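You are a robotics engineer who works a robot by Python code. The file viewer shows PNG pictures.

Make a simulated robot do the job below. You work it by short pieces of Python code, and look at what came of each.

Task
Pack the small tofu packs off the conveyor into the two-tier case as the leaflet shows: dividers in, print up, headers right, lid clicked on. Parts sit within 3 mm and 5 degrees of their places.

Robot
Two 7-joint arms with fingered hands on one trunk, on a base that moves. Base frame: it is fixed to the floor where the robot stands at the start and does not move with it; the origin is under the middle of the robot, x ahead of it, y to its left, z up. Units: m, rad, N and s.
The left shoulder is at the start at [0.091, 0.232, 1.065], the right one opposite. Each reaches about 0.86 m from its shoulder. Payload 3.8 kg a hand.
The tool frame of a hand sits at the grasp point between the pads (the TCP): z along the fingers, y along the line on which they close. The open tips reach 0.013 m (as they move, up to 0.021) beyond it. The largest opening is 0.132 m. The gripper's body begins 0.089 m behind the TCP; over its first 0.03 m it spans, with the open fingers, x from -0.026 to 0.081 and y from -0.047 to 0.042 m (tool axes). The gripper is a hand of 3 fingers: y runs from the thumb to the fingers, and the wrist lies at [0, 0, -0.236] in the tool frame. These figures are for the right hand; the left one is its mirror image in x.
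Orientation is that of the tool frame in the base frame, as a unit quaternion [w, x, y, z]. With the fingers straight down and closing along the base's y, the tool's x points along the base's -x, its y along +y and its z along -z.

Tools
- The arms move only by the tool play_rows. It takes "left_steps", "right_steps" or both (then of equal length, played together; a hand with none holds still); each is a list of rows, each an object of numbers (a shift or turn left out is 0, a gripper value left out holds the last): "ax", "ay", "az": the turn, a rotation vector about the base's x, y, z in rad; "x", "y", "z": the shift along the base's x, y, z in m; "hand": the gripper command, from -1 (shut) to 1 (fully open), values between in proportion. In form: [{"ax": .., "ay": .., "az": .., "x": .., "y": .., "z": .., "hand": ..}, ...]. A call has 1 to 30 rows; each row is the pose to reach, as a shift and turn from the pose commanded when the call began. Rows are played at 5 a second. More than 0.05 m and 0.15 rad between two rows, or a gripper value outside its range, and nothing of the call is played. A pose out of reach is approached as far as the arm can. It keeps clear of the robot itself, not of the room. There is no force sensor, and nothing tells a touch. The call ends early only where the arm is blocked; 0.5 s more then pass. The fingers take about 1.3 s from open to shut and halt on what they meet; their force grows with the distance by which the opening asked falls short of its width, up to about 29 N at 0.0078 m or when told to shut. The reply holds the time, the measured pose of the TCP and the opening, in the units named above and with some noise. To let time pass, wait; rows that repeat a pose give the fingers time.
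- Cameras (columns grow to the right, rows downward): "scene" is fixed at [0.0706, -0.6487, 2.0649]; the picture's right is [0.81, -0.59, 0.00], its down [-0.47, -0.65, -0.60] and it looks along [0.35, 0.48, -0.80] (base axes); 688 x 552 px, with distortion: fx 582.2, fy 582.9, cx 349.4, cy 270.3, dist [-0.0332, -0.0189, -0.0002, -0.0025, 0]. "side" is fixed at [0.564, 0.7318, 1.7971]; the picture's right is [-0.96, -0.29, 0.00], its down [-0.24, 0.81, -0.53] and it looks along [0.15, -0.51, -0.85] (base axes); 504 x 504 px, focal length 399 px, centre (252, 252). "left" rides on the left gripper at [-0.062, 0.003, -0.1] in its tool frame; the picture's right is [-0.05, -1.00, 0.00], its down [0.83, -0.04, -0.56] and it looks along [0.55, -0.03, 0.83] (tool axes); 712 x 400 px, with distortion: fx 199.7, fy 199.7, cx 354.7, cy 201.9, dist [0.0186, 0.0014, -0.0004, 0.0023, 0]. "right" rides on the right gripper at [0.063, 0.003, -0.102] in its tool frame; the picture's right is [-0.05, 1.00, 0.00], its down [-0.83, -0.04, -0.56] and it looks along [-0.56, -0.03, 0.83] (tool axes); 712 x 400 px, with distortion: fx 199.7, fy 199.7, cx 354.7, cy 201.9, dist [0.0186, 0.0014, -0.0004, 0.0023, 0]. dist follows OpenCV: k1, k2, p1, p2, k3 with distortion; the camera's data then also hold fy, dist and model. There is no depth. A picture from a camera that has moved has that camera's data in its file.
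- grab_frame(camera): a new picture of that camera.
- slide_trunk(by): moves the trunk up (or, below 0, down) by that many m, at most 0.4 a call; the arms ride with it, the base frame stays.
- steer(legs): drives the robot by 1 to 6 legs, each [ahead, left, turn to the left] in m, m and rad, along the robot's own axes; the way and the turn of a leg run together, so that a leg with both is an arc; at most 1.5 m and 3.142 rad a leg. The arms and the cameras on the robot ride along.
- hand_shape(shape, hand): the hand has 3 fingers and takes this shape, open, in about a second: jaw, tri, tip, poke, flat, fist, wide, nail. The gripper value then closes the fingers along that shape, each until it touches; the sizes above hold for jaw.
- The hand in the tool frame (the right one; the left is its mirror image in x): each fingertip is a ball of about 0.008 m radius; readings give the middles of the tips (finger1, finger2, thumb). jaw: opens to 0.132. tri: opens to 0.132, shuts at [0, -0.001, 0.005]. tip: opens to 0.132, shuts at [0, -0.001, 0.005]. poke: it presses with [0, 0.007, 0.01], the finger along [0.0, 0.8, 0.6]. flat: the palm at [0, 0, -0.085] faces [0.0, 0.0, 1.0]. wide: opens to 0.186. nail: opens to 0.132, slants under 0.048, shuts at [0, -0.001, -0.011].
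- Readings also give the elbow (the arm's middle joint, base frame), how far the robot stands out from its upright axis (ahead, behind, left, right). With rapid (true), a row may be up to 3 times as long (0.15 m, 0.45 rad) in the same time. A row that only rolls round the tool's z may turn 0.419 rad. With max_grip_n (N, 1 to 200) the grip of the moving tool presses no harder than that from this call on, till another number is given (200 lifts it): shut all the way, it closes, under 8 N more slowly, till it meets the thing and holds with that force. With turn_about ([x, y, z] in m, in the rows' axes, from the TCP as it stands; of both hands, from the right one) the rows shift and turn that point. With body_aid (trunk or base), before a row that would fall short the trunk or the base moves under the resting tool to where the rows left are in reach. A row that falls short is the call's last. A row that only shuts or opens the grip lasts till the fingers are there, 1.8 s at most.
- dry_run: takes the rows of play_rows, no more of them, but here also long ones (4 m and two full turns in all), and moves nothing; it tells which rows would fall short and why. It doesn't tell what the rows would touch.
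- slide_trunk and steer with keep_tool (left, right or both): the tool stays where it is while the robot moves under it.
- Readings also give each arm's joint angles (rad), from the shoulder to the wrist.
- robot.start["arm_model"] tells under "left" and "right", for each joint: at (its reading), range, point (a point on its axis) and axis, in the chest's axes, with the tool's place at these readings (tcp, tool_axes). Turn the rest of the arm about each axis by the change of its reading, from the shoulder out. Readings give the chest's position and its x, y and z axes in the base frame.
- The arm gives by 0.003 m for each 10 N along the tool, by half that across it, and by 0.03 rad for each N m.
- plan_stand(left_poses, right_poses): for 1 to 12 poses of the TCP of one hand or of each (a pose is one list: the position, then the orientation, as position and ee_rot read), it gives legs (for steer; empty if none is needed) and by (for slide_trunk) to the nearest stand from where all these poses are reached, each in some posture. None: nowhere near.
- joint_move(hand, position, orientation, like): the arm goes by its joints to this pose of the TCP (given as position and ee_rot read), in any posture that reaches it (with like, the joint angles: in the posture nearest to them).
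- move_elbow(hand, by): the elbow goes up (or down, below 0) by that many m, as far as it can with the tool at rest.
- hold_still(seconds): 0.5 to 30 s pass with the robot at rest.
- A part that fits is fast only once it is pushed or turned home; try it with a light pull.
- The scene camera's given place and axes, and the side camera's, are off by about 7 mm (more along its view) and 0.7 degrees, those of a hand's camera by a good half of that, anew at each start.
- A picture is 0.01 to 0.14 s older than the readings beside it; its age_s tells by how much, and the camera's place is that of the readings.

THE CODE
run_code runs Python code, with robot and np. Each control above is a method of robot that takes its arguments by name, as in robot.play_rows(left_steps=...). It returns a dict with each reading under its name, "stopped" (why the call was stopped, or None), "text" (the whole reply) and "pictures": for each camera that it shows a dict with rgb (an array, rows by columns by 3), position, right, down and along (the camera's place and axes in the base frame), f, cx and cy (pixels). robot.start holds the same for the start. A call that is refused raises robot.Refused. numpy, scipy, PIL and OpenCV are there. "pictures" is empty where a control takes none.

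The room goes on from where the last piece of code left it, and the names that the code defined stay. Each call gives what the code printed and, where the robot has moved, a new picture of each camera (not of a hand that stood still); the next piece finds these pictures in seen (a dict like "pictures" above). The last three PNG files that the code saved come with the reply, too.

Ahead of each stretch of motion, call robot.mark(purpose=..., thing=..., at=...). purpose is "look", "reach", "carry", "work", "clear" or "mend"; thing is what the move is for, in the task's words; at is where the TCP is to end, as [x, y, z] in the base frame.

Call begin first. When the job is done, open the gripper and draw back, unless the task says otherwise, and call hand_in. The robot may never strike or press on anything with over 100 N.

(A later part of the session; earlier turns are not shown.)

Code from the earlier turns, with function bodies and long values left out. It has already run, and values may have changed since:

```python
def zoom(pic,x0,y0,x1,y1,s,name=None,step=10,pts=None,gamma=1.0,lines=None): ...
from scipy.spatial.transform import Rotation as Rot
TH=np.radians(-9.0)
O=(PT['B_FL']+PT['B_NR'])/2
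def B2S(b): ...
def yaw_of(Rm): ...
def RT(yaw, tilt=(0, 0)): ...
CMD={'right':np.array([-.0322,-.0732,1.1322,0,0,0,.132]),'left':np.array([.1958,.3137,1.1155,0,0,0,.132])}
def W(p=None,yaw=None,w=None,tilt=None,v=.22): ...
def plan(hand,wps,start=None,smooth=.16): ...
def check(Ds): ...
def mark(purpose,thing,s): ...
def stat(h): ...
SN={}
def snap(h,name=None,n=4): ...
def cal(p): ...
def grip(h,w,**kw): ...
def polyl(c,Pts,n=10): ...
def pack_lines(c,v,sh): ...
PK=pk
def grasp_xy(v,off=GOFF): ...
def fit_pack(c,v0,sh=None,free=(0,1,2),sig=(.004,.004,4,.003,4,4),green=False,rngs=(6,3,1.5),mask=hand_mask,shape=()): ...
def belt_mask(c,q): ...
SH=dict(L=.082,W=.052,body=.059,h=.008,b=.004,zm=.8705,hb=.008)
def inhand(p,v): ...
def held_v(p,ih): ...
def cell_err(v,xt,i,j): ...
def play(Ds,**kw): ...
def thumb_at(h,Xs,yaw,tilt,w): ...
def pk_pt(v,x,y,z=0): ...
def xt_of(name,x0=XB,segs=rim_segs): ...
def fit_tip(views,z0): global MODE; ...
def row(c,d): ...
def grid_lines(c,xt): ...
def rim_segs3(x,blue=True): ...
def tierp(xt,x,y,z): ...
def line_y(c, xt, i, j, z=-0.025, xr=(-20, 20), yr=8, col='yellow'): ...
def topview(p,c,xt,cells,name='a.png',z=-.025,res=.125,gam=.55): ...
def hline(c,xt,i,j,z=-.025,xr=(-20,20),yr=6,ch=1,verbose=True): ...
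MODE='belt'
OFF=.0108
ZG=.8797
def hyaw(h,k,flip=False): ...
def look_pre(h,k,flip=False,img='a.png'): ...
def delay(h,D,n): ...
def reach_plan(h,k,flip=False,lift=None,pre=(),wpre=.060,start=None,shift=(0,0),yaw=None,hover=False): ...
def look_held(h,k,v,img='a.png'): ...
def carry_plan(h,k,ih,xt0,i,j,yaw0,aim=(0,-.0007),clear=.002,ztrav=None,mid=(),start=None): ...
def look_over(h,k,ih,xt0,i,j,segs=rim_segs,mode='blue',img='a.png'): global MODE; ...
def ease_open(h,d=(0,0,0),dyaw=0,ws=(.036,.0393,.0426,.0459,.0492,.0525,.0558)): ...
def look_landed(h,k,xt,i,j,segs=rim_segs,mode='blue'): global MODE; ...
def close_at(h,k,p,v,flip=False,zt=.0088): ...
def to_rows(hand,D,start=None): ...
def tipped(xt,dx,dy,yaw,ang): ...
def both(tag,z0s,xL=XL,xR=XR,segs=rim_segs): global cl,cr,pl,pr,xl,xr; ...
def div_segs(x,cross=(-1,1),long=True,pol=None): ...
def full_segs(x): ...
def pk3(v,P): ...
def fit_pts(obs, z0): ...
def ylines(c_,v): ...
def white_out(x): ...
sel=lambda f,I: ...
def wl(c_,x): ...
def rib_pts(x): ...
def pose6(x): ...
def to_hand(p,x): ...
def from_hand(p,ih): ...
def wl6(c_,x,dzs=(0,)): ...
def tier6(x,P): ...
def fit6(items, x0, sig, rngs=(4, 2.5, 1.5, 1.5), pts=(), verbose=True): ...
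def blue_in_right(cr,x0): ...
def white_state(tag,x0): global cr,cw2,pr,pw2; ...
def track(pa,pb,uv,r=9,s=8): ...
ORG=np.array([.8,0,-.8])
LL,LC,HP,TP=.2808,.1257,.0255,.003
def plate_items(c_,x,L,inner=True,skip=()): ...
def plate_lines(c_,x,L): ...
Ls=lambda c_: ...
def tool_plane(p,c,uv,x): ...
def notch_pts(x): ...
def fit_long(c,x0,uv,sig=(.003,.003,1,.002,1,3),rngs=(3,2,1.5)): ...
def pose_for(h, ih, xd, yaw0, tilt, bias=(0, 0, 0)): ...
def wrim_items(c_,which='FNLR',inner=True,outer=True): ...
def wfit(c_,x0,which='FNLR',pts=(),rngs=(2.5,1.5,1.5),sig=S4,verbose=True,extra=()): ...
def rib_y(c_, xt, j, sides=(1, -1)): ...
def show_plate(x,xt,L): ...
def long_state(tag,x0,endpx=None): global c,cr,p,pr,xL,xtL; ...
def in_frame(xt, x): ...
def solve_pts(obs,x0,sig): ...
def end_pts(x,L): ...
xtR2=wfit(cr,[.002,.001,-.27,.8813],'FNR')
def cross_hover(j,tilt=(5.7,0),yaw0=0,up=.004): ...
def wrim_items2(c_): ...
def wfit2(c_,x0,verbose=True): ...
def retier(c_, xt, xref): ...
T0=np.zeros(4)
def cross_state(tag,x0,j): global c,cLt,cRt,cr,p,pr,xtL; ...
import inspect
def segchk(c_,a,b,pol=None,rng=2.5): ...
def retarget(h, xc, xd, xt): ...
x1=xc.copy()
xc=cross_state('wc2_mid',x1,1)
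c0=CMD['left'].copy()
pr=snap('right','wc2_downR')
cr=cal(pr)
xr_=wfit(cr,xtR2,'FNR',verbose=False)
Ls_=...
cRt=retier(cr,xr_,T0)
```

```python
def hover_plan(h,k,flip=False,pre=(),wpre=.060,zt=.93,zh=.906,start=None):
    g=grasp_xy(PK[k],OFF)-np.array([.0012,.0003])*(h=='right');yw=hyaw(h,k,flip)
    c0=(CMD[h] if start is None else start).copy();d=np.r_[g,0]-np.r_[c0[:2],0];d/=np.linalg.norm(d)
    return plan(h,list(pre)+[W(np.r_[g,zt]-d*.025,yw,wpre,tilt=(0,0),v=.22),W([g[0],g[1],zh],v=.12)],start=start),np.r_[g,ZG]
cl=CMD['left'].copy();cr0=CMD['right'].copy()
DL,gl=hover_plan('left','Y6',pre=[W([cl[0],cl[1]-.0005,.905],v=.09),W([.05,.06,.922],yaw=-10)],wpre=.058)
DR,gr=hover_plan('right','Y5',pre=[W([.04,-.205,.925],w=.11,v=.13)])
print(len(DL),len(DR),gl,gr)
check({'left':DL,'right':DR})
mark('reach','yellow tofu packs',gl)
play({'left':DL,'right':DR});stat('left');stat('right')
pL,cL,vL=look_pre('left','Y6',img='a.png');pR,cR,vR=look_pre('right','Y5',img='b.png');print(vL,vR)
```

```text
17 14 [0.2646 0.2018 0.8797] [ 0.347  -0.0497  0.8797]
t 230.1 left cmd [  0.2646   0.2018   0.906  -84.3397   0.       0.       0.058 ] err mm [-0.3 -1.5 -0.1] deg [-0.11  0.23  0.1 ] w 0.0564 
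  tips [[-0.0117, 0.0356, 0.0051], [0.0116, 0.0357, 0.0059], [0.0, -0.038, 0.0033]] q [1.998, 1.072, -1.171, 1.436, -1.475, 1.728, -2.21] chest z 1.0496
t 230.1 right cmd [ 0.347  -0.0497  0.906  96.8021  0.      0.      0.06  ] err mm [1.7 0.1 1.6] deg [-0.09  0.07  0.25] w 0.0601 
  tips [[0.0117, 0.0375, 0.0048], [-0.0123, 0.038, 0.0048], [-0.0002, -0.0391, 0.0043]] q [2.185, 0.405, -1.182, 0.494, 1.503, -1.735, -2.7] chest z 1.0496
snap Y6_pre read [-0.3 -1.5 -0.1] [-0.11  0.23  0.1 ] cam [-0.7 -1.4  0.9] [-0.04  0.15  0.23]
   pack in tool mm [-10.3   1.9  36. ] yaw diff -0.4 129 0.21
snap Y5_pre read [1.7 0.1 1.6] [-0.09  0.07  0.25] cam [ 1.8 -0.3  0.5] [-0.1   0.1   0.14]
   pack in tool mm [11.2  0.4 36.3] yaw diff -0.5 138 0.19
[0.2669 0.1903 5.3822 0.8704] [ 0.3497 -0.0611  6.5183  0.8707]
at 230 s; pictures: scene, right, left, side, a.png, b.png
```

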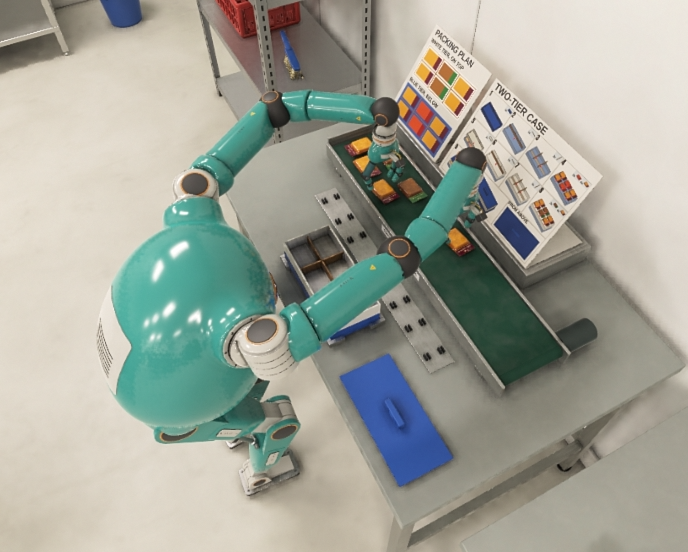

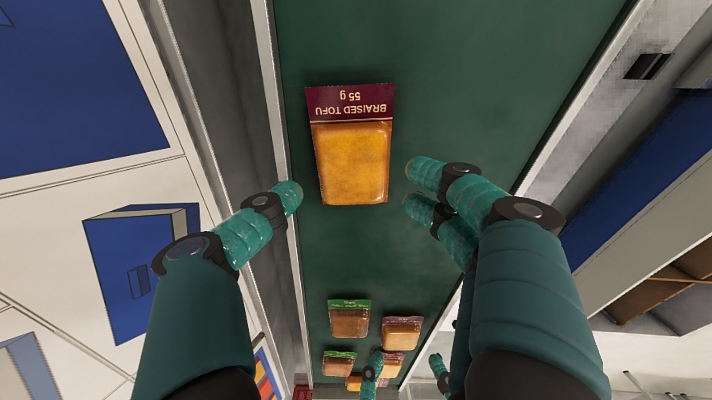

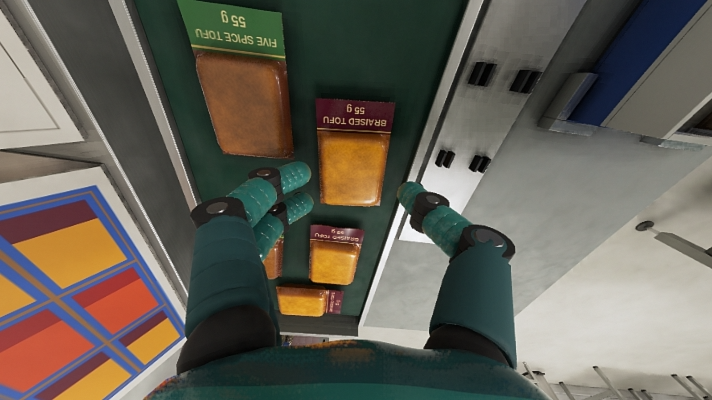

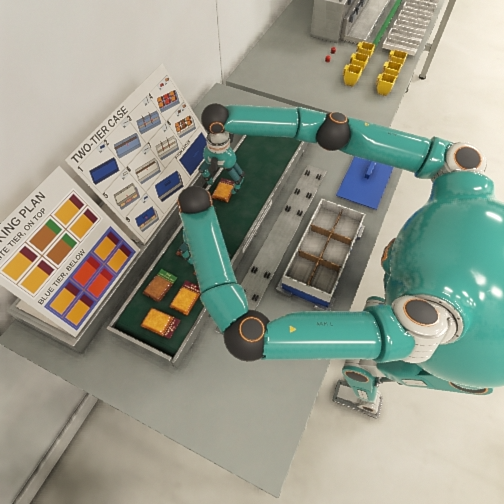

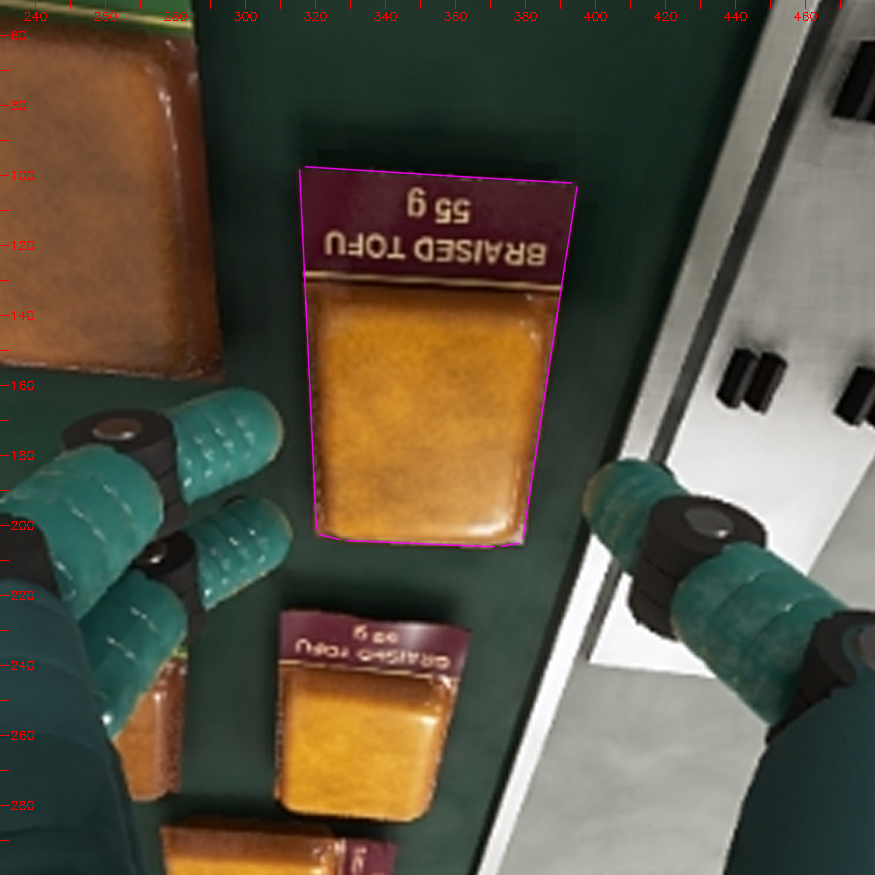

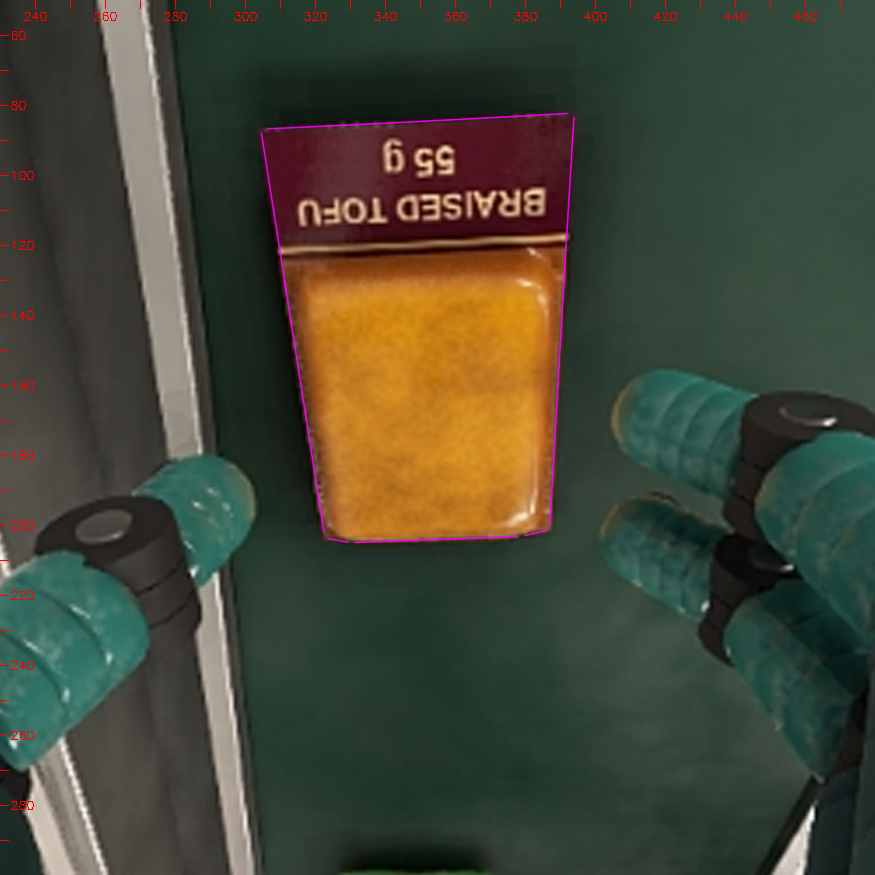

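```python
def down_plan(h,p,v,flip=False,zt=.0088,yoff=-.0005,n=4):
    ih=inhand(p,v);c0=CMD[h].copy();sx=(1 if h=='right' else -1)*(-1 if flip else 1)
    dy=(v[2]+(90 if h=='right' else -90)+180*flip-yaw_of(p['tool'][1])+180)%360-180
    A=c0.copy();A[3]+=dy
    X=c0[:3]+RT(c0[3],c0[4:6])@ih[0]
    A[:3]=X-RT(A[3],A[4:6])@np.array([sx*(OFF-.0004),yoff,zt]);A[2]=np.clip(A[2],.8778,.8800)
    D=np.repeat(A[None],n,0);D[:,2]=c0[2]+(A[2]-c0[2])*np.array([.22,.58,.87,1])[:n];print(h,'to',A.round(4));return D
for k in('B1','Y7'):
    v,n,e=fit_pack(cL,np.r_[PK[k][:3],.8705],mask=belt_mask,free=range(3),sig=(.004,.004,4,.001),green=k[0]=='B');print(k,v,n,e);PK[k]=v
PK['Y6']=vL;PK['Y5']=vR
DL=down_plan('left',pL,vL,yoff=-.0003);DR=down_plan('right',pR,vR)
play({'left':DL,'right':DR});stat('left');stat('right')
pL,cL,vL=look_pre('left','Y6',img='a.png');pR,cR,vR=look_pre('right','Y5',img='b.png');print(vL,vR)
v,n,e=fit_pack(cL,np.r_[PK['B1'][:3],.8705],mask=belt_mask,free=range(3),sig=(.004,.004,4,.001),green=True);print('B1',v,n,e)
```

```text
B1 [0.3398 0.1573 3.4961 0.8705] 131 0.1386047031313917
Y7 [0.2708 0.2996 0.1534 0.8705] 81 0.17773936420841266
left to [  0.2669   0.2022   0.8788 -84.7808   0.       0.       0.058 ]
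right to [ 0.3463 -0.0507  0.8785 96.3224  0.      0.      0.06  ]
t 231.3 left cmd [  0.2669   0.2022   0.8788 -84.7808   0.       0.       0.058 ] err mm [ 0.7 -1.2 -1.1] deg [-0.02  0.16  0.13] w 0.0564 
  tips [[-0.0117, 0.0356, 0.0051], [0.0116, 0.0357, 0.0059], [0.0, -0.038, 0.0033]] q [1.953, 1.063, -1.183, 1.44, -1.504, 1.681, -2.224] chest z 1.0496
t 231.3 right cmd [ 0.3463 -0.0507  0.8785 96.3224  0.      0.      0.06  ] err mm [ 1.4 -0.1  0.3] deg [-0.09  0.07  0.25] w 0.0601 
  tips [[0.0117, 0.0375, 0.0048], [-0.0123, 0.038, 0.0048], [-0.0002, -0.0391, 0.0043]] q [2.126, 0.433, -1.176, 0.579, 1.487, -1.7, -2.649] chest z 1.0496
snap Y6_pre read [ 0.7 -1.2 -1.1] [-0.02  0.16  0.13] cam [-0.4  0.7  0.9] [0.17 0.1  0.2 ]
   pack in tool mm [-10.5  -1.5   8.5] yaw diff -0.1 117 0.24
snap Y5_pre read [ 1.4 -0.1  0.3] [-0.09  0.07  0.25] cam [ 1.7 -0.7  1.1] [-0.01  0.17  0.15]
   pack in tool mm [ 9.3 -0.6  8.2] yaw diff -0.1 139 0.2
[0.2665 0.1914 5.3273 0.8702] [ 0.3494 -0.0602  6.3713  0.871 ]
B1 [0.3413 0.1584 0.2763 0.8705] 93 0.09997467542924245
at 231 s; pictures: scene, right, left, side, a.png, b.png
```

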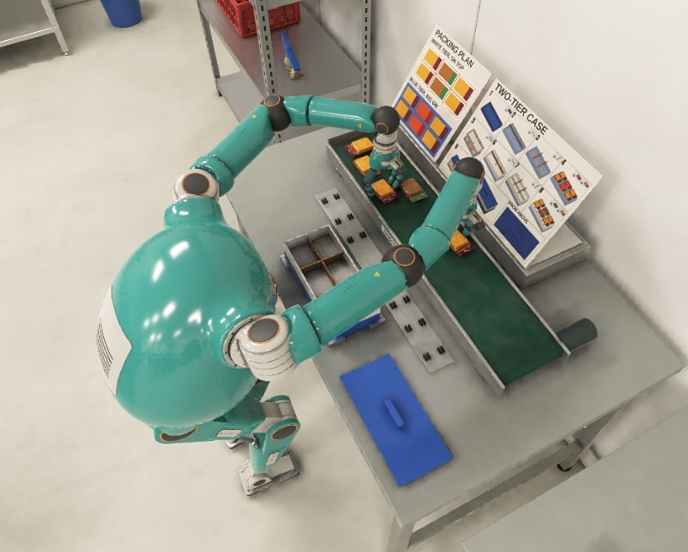

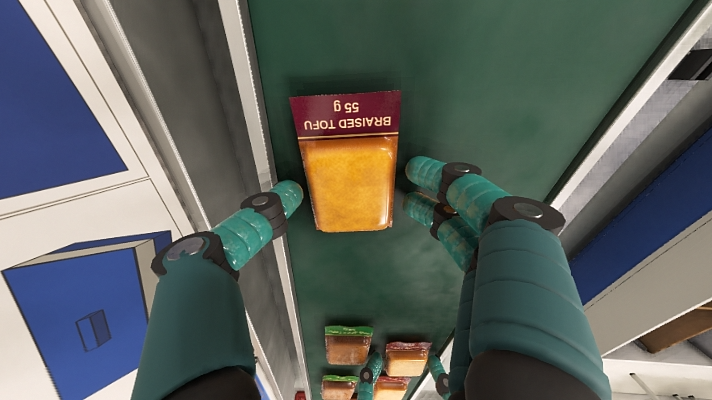

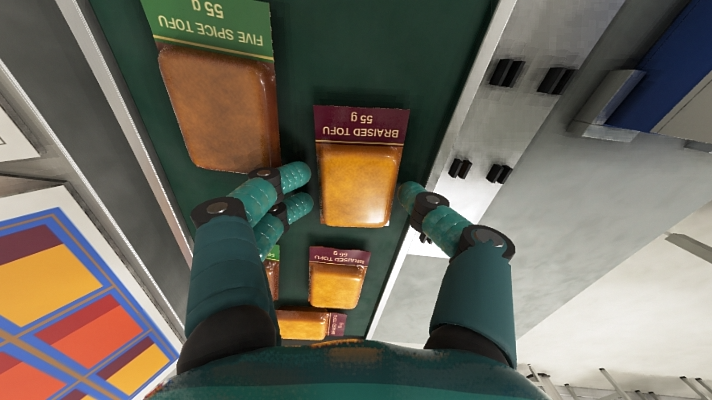

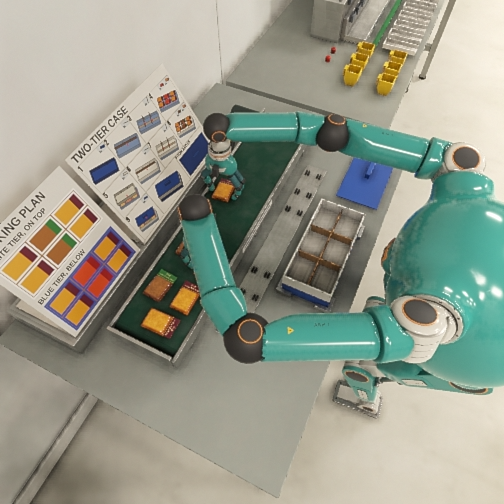

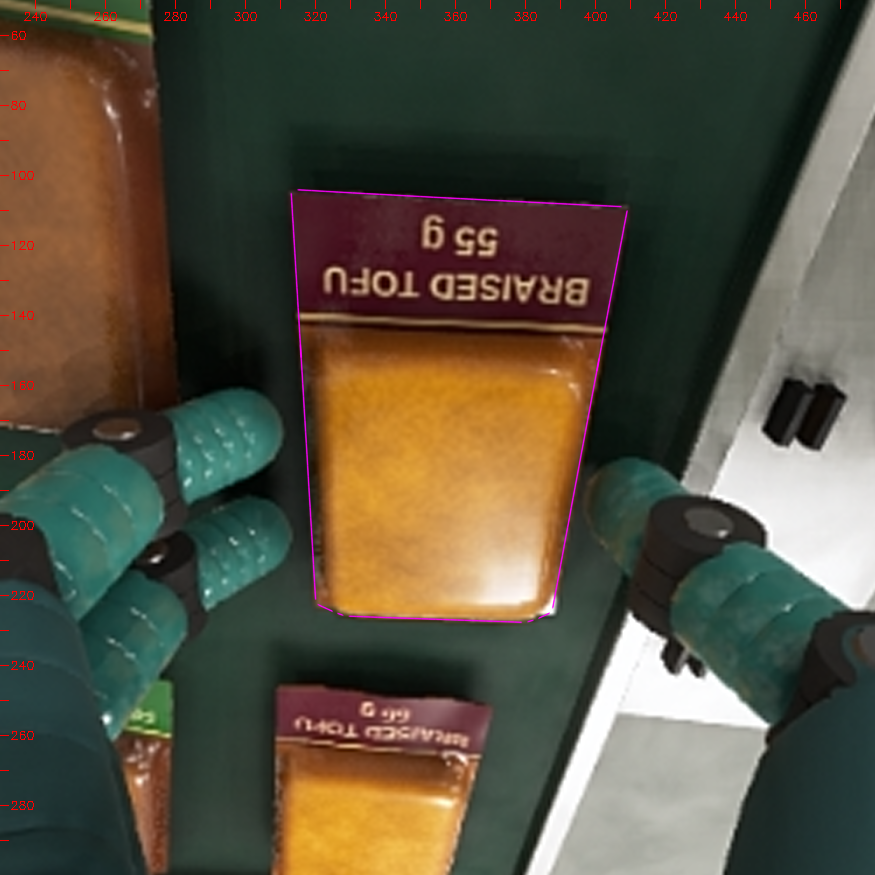

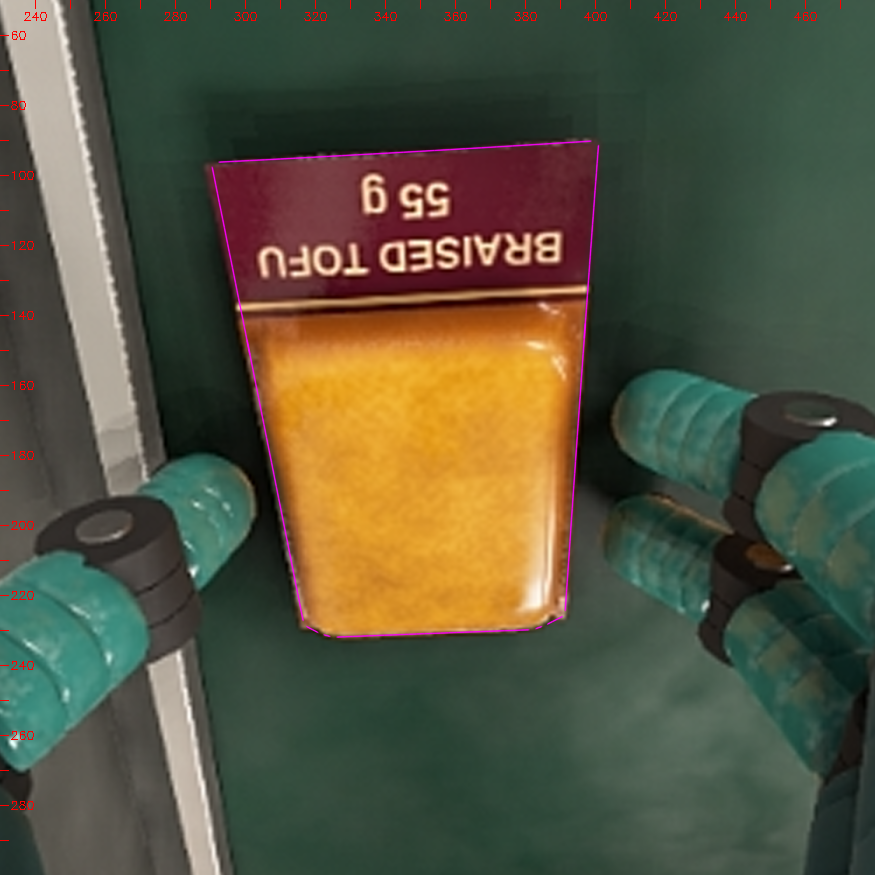

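```python
PK['B1']=v
EL=row(CMD['left'],[-.8,0,0]);EL[6]=.030;ER=CMD['right'].copy();ER[6]=.030
A=EL.copy();A[6]=CMD['left'][6]
play({'left':np.array([A,EL]),'right':np.array([CMD['right'],ER])},max_grip_n=8);stat('left');stat('right')
ihL=look_held('left','Y6',vL,'a.png');ihR=look_held('right','Y5',vR,'b.png')
for ih in(ihL,ihR):print(np.round(Rot.from_matrix(ih[1]).as_euler('xyz',degrees=True),2))
```

```text
t 232.6 left cmd [  0.2661   0.2022   0.8788 -84.7808   0.       0.       0.03  ] err mm [ 0.2  0.2 -0.6] deg [-0.02  0.16  0.13] w 0.0461 
  tips [[-0.0113, 0.0308, 0.0051], [0.0117, 0.0314, 0.0048], [-0.0003, -0.0313, 0.0041]] q [1.951, 1.066, -1.182, 1.445, -1.504, 1.681, -2.222] chest z 1.0496
t 232.6 right cmd [ 0.3463 -0.0507  0.8785 96.3224  0.      0.      0.03  ] err mm [ 1.5 -0.3  0.4] deg [-0.09  0.07  0.25] w 0.0461 
  tips [[0.0126, 0.0304, 0.0051], [-0.0123, 0.032, 0.0055], [0.0005, -0.0321, 0.004]] q [2.126, 0.433, -1.176, 0.578, 1.487, -1.7, -2.649] chest z 1.0496
snap Y6_held read [ 0.2  0.2 -0.6] [-0.02  0.16  0.13] cam [ 0.4  0.5 -0.3] [-0.05  0.2   0.15]
   held: in tool mm [-11.2  -0.2   7.1] tilt [-0.5 -0.9] 115 0.13
snap Y5_held read [ 1.5 -0.3  0.4] [-0.09  0.07  0.25] cam [ 1.8 -0.7  1.2] [-0.    0.16  0.12]
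   held: in tool mm [9.5 0.5 7.1] tilt [-0.7 -1.6] 128 0.1
[179.16   0.64  89.92]
[178.42   0.81 -89.92]
at 233 s; pictures: scene, right, left, side, a.png, b.png
```

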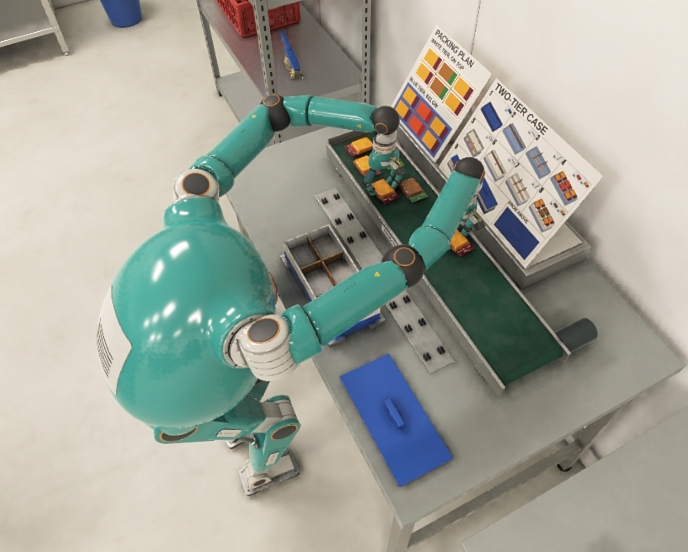

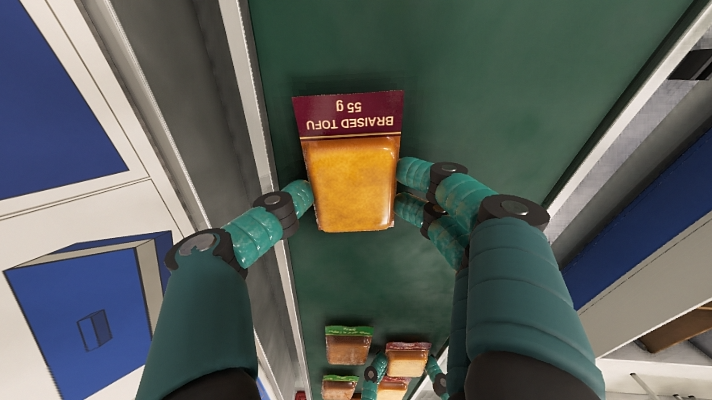

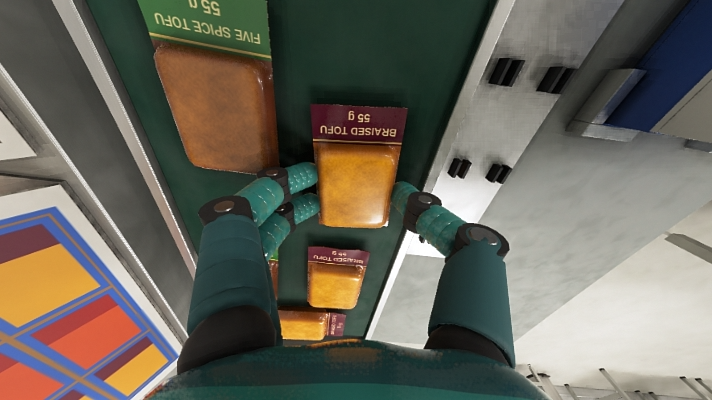

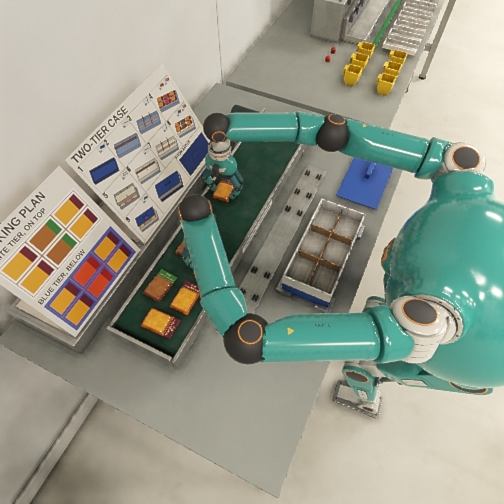

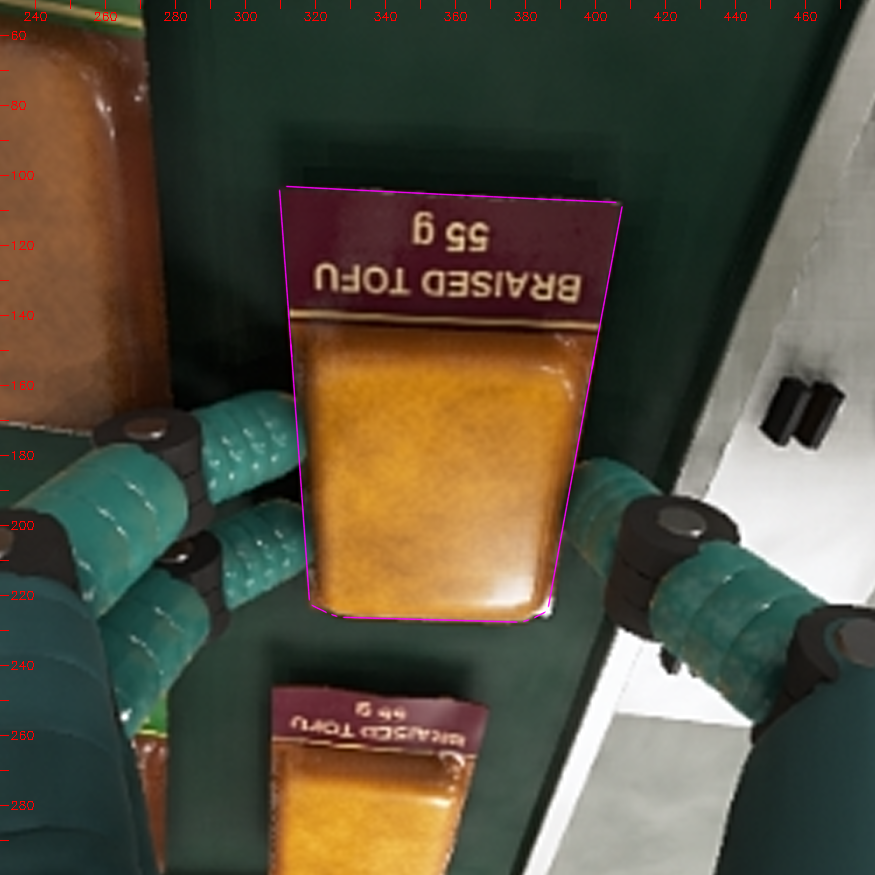

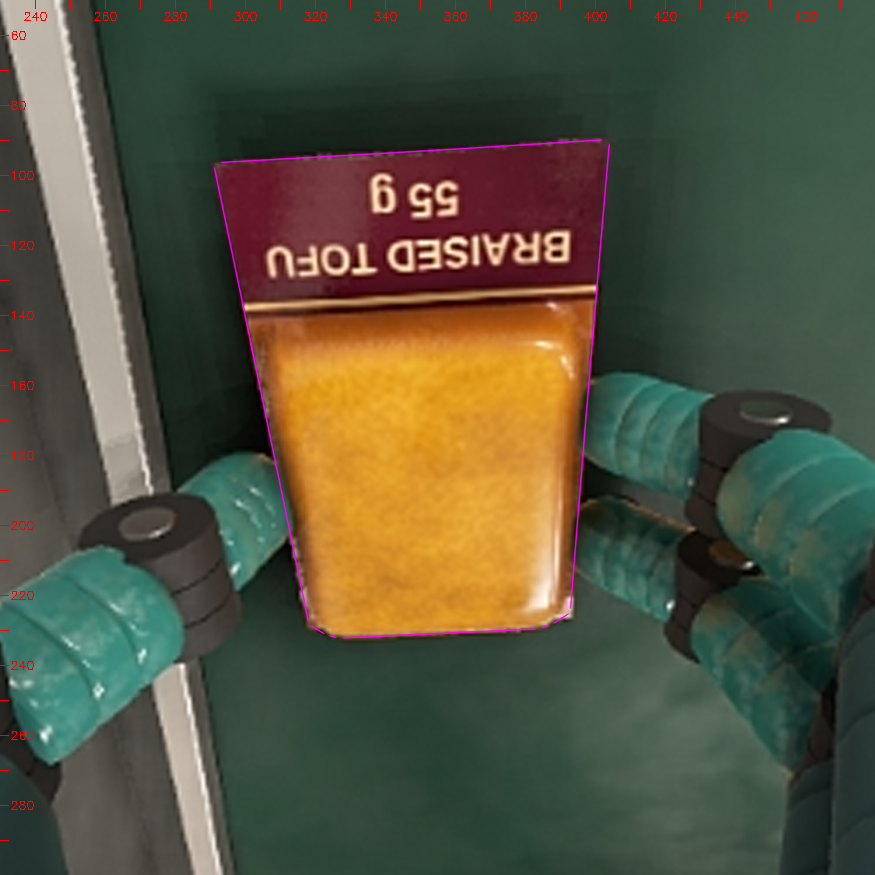

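```python
XW={'left':np.array([.0024,-.0003,-.27,.8813]),'right':np.array([.002,.0003,-.25,.8812])}
def wrel(h,name):
    p=snap(h,name);c=cal(p);x0=XW[h]
    it=[(c,a-np.array([0,0,0]),b,pol) for a,b,pol in []]
    xt=wfit(c,x0,'FNLR',verbose=True);print('   rim',xt,' TCP above rim mm %.2f'%((B2S(p['tool'][0])[2]-xt[3])*1000));return p,c,xt
def w_over(h,k,ih,i,j,img='a.png'):
    global MODE
    p,c,xt=wrel(h,k+'_over');MODE='white'
    v,n,e=fit_pack(c,held_v(p,ih),free=range(6),sig=(.002,.002,2,.002,3,3),green=k[0]=='B',rngs=(3,2,1.5));MODE='belt';print('   n',n,round(e,2))
    d0,a0=cell_err(held_v(p,ih),xt,i,j);d,a=cell_err(v,xt,i,j)
    zoom(p,170,20,560,360,3,img,gamma=.8,lines=pack_lines(c,v,SH)+grid_lines(c,xt));return p,c,xt,d0,a0
DL,tl=carry_plan('left','Y6',ihL,XW['left'],-1,1,-90,aim=(0,-.0012),ztrav=.93)
DR,tr=carry_plan('right','Y5',ihR,XW['right'],1,-1,90,aim=(0,-.0012),ztrav=.93)
print(len(DL),len(DR),tl,tr);check({'left':DL,'right':DR})
mark('carry','yellow tofu packs',tl)
play({'left':DL,'right':DR});stat('left');stat('right')
oL=w_over('left','Y6',ihL,-1,1,'a.png');oR=w_over('right','Y5',ihR,1,-1,'b.png')
```

```text
14 14 [-0.0294  0.1049  0.8963] [ 0.033  -0.0868  0.8959]
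t 235.8 left cmd [ -0.0294   0.1049   0.8963 -90.3526   0.       0.       0.03  ] err mm [ 0.  -0.3  1. ] deg [ 0.17 -0.15  0.27] w 0.046 
  tips [[-0.0113, 0.0308, 0.0051], [0.0117, 0.0295, 0.0046], [-0.0003, -0.0313, 0.0041]] q [2.077, 1.079, -1.098, 2.496, -1.257, 1.599, -1.234] chest z 1.0497
t 235.8 right cmd [ 0.033  -0.0868  0.8959 89.8305  0.      0.      0.03  ] err mm [ 2.2 -1.1  0.2] deg [-0.01  0.16  0.09] w 0.0461 
  tips [[0.0126, 0.0304, 0.0051], [-0.0123, 0.032, 0.0055], [0.0005, -0.0321, 0.004]] q [1.984, 1.016, -1.059, 2.272, 1.794, -1.696, -1.414] chest z 1.0497
snap Y6_over read [ 0.  -0.3  1. ] [ 0.17 -0.15  0.27] cam [ 0.3 -0.2  1.9] [ 0.09 -0.01  0.34]
  segs [(0, 14, 0.08), (1, 15, -0.07), (2, 13, 0.39), (3, 14, -0.18), (5, 7, 0.21)]
   rim [ 0.0021  0.0007 -0.3759  0.8819]  TCP above rim mm 15.87
   n 77 0.17
   pack offset mm x 0.4 y -2.6, seam z 8.7, yaw 0.4 [-0.7 -0.7]
   pack offset mm x 1.1 y -2.7, seam z 9.5, yaw 0.4 [ 0.1 -3.3]
snap Y5_over read [ 2.2 -1.1  0.2] [-0.01  0.16  0.09] cam [4.1 0.2 0.7] [0.02 0.02 0.02]
  segs [(0, 34, 0.09), (1, 36, -0.09), (2, 4, 0.33), (3, 11, -0.19), (4, 6, 0.29), (5, 23, 0.2), (6, 37, -0.47), (7, 40, 0.26)]
   rim [ 0.0033 -0.0003 -0.2429  0.8824]  TCP above rim mm 13.94
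   n 76 0.2
   pack offset mm x 0.3 y -1.3, seam z 6.9, yaw 0.0 [-0.7 -1.6]
   pack offset mm x 0.8 y -0.4, seam z 5.2, yaw 0.8 [ 2.3 -0.7]
at 236 s; pictures: scene, right, left, side, a.png, b.png
```

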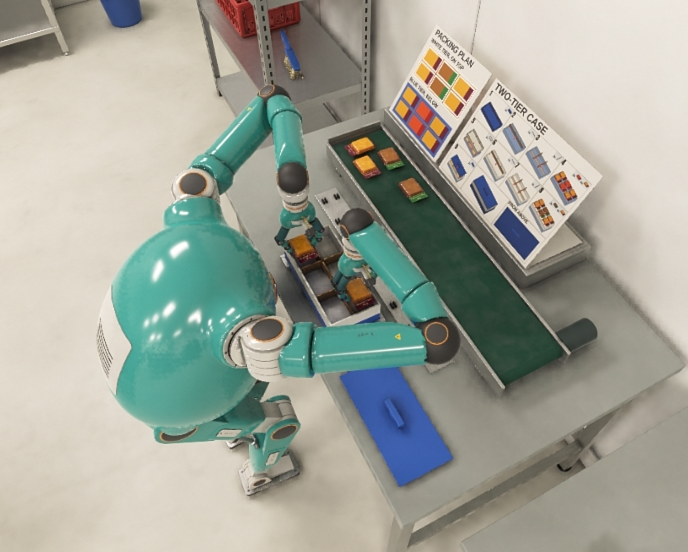

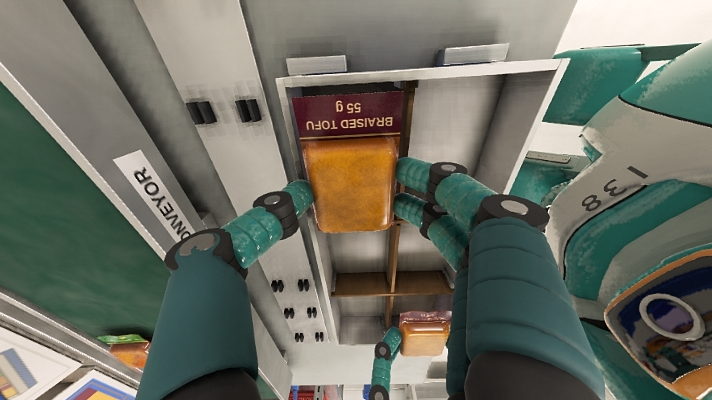

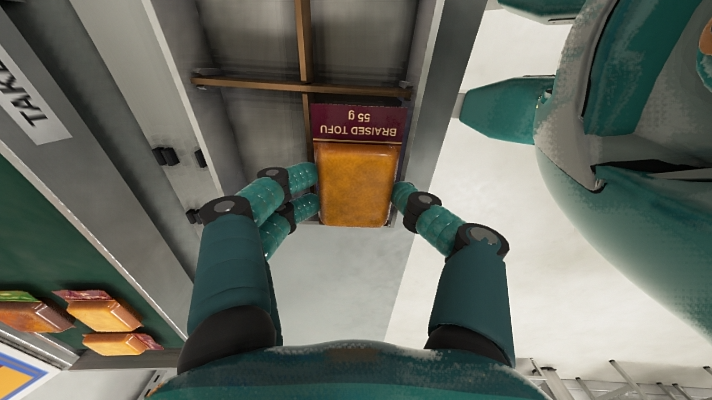

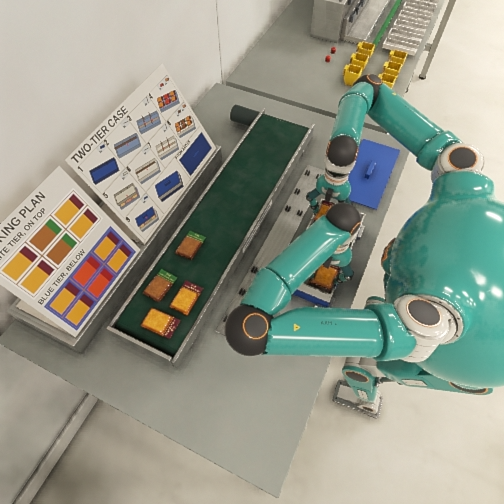

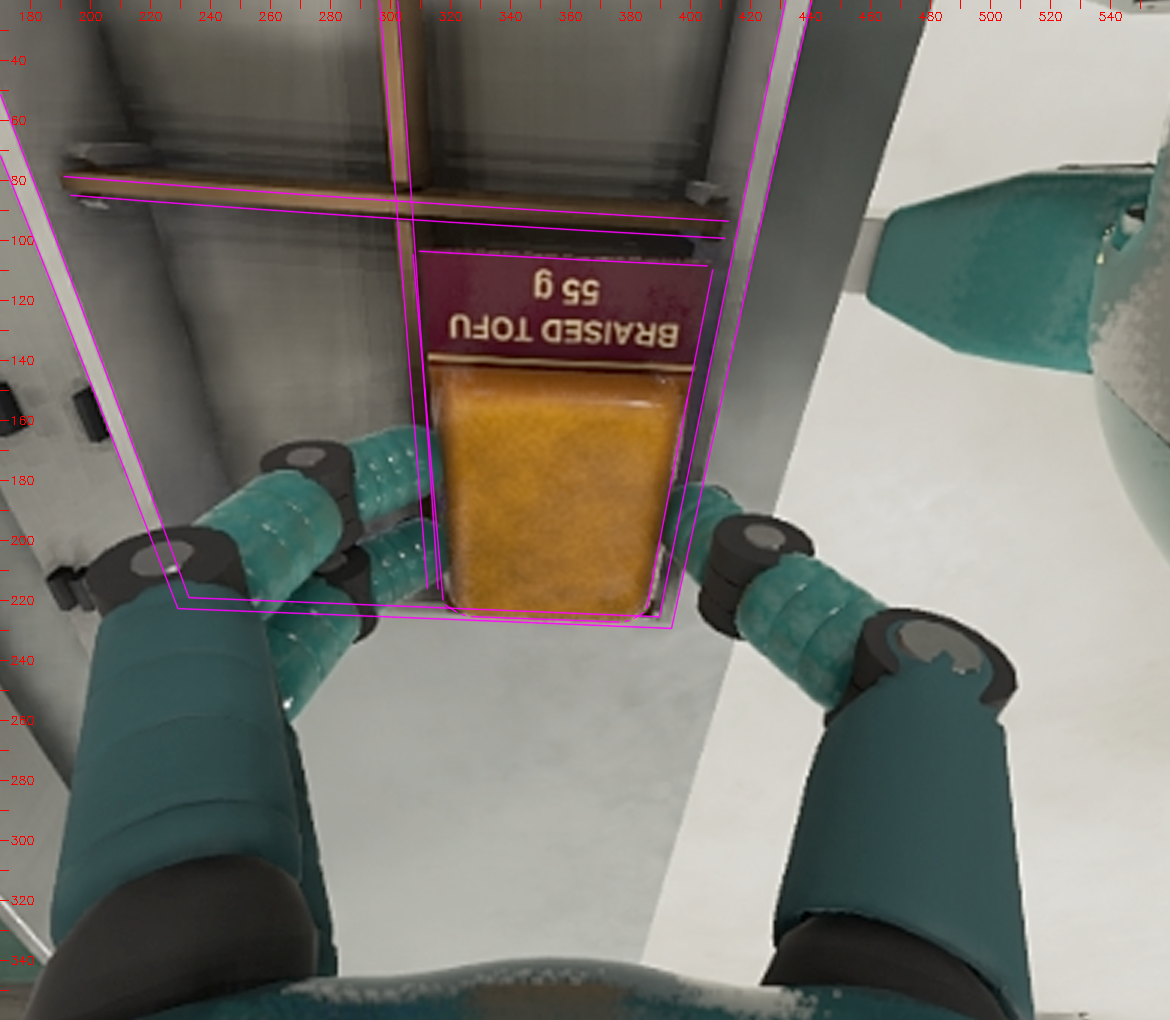

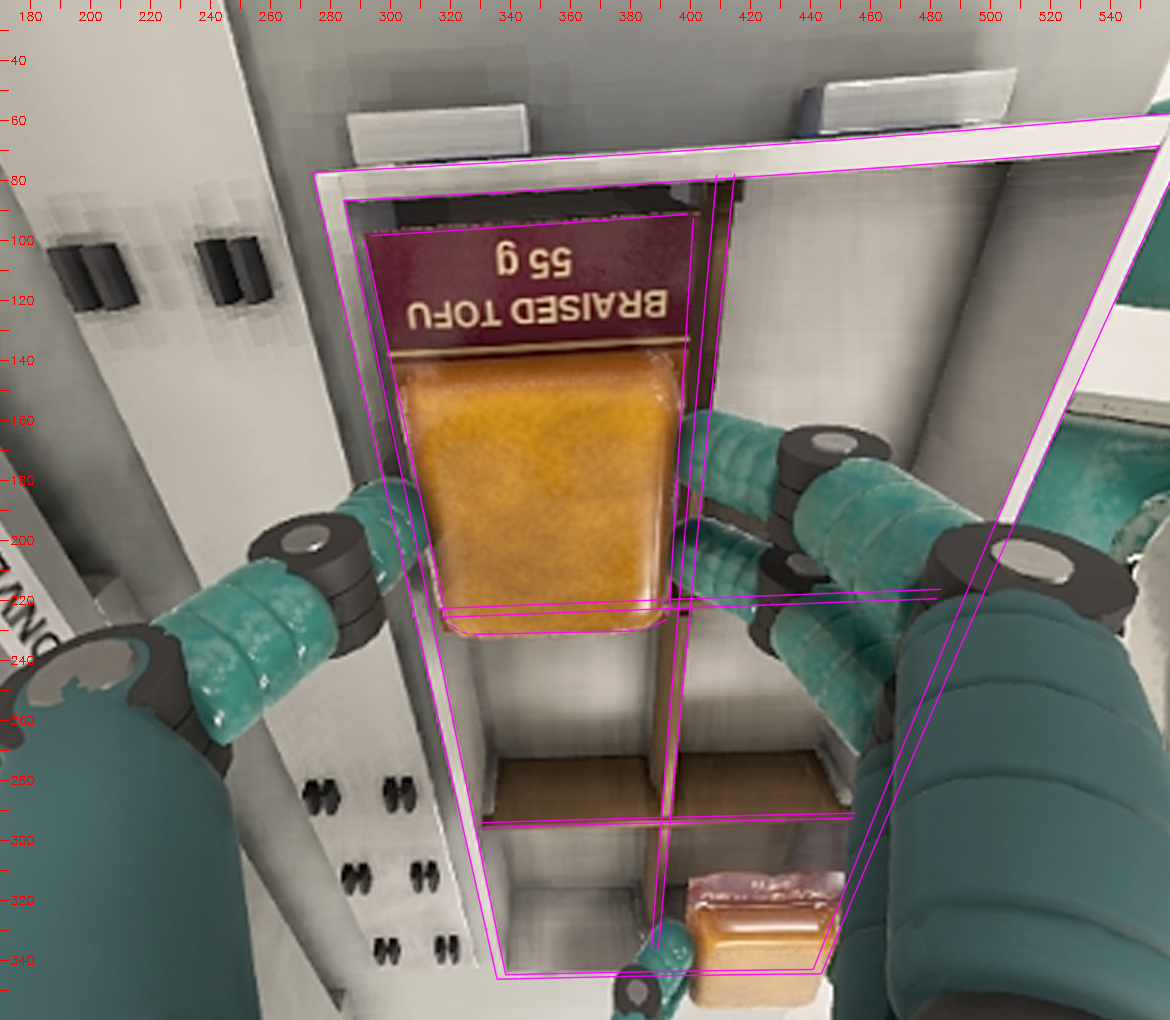

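```python
ZD=-.0077
def wdiv_items(c_,xt):
    it=[]
    for x,L in(([0,-.0475,90,ZD,0,0],LC),([0,.0475,90,ZD,0,0],LC),([0,0,0,ZD,0,0],LL)):
        xs=in_frame(xt,np.array(x,float))
        for _,a,b,pol in plate_items(c_,xs,L,inner=False):
            if abs(a[1]-b[1])>.05 and a[2]>-.01:
                A,B=tier6(x,[a,b]);it.append((c_,A,B,pol))
    return it
def wfit3(c_,x0,verbose=False): return wfit(c_,x0,'FNLR',extra=wdiv_items(c_,x0),verbose=verbose)
def wrel(h,name):
    p=snap(h,name);c=cal(p);xt=wfit3(c,XW[h],True);print('   rim',xt,' TCP above rim mm %.2f'%((B2S(p['tool'][0])[2]-xt[3])*1000));return p,c,xt
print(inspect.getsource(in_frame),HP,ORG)
for (p,c,_,_,_),ih,h,ij,img in((oL,ihL,'left',(-1,1),'a.png'),(oR,ihR,'right',(1,-1),'b.png')):
    xt=wfit3(c,XW[h],True);print(xt,(B2S(p['tool'][0])[2]-xt[3])*1000);cell_err(held_v(p,ih),xt,*ij)
    zoom(p,180,40,460,260,4,img,gamma=.8,lines=pack_lines(c,held_v(p,ih),SH)+grid_lines(c,xt))
```

```text
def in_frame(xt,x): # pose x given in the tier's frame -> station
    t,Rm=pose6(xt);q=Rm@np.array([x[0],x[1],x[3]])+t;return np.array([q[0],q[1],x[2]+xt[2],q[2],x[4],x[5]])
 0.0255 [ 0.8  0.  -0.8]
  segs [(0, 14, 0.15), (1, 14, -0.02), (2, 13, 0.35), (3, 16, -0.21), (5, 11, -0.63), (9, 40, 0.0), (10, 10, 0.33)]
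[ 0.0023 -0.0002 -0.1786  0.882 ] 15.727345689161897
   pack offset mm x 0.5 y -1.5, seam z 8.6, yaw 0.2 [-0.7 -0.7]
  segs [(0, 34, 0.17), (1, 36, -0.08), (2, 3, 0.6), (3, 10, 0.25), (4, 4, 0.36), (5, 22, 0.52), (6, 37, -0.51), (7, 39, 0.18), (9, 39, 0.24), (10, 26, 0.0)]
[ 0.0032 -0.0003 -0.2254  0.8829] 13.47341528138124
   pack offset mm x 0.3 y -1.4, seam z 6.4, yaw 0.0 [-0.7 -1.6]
at 236 s; pictures: a.png, b.png
```

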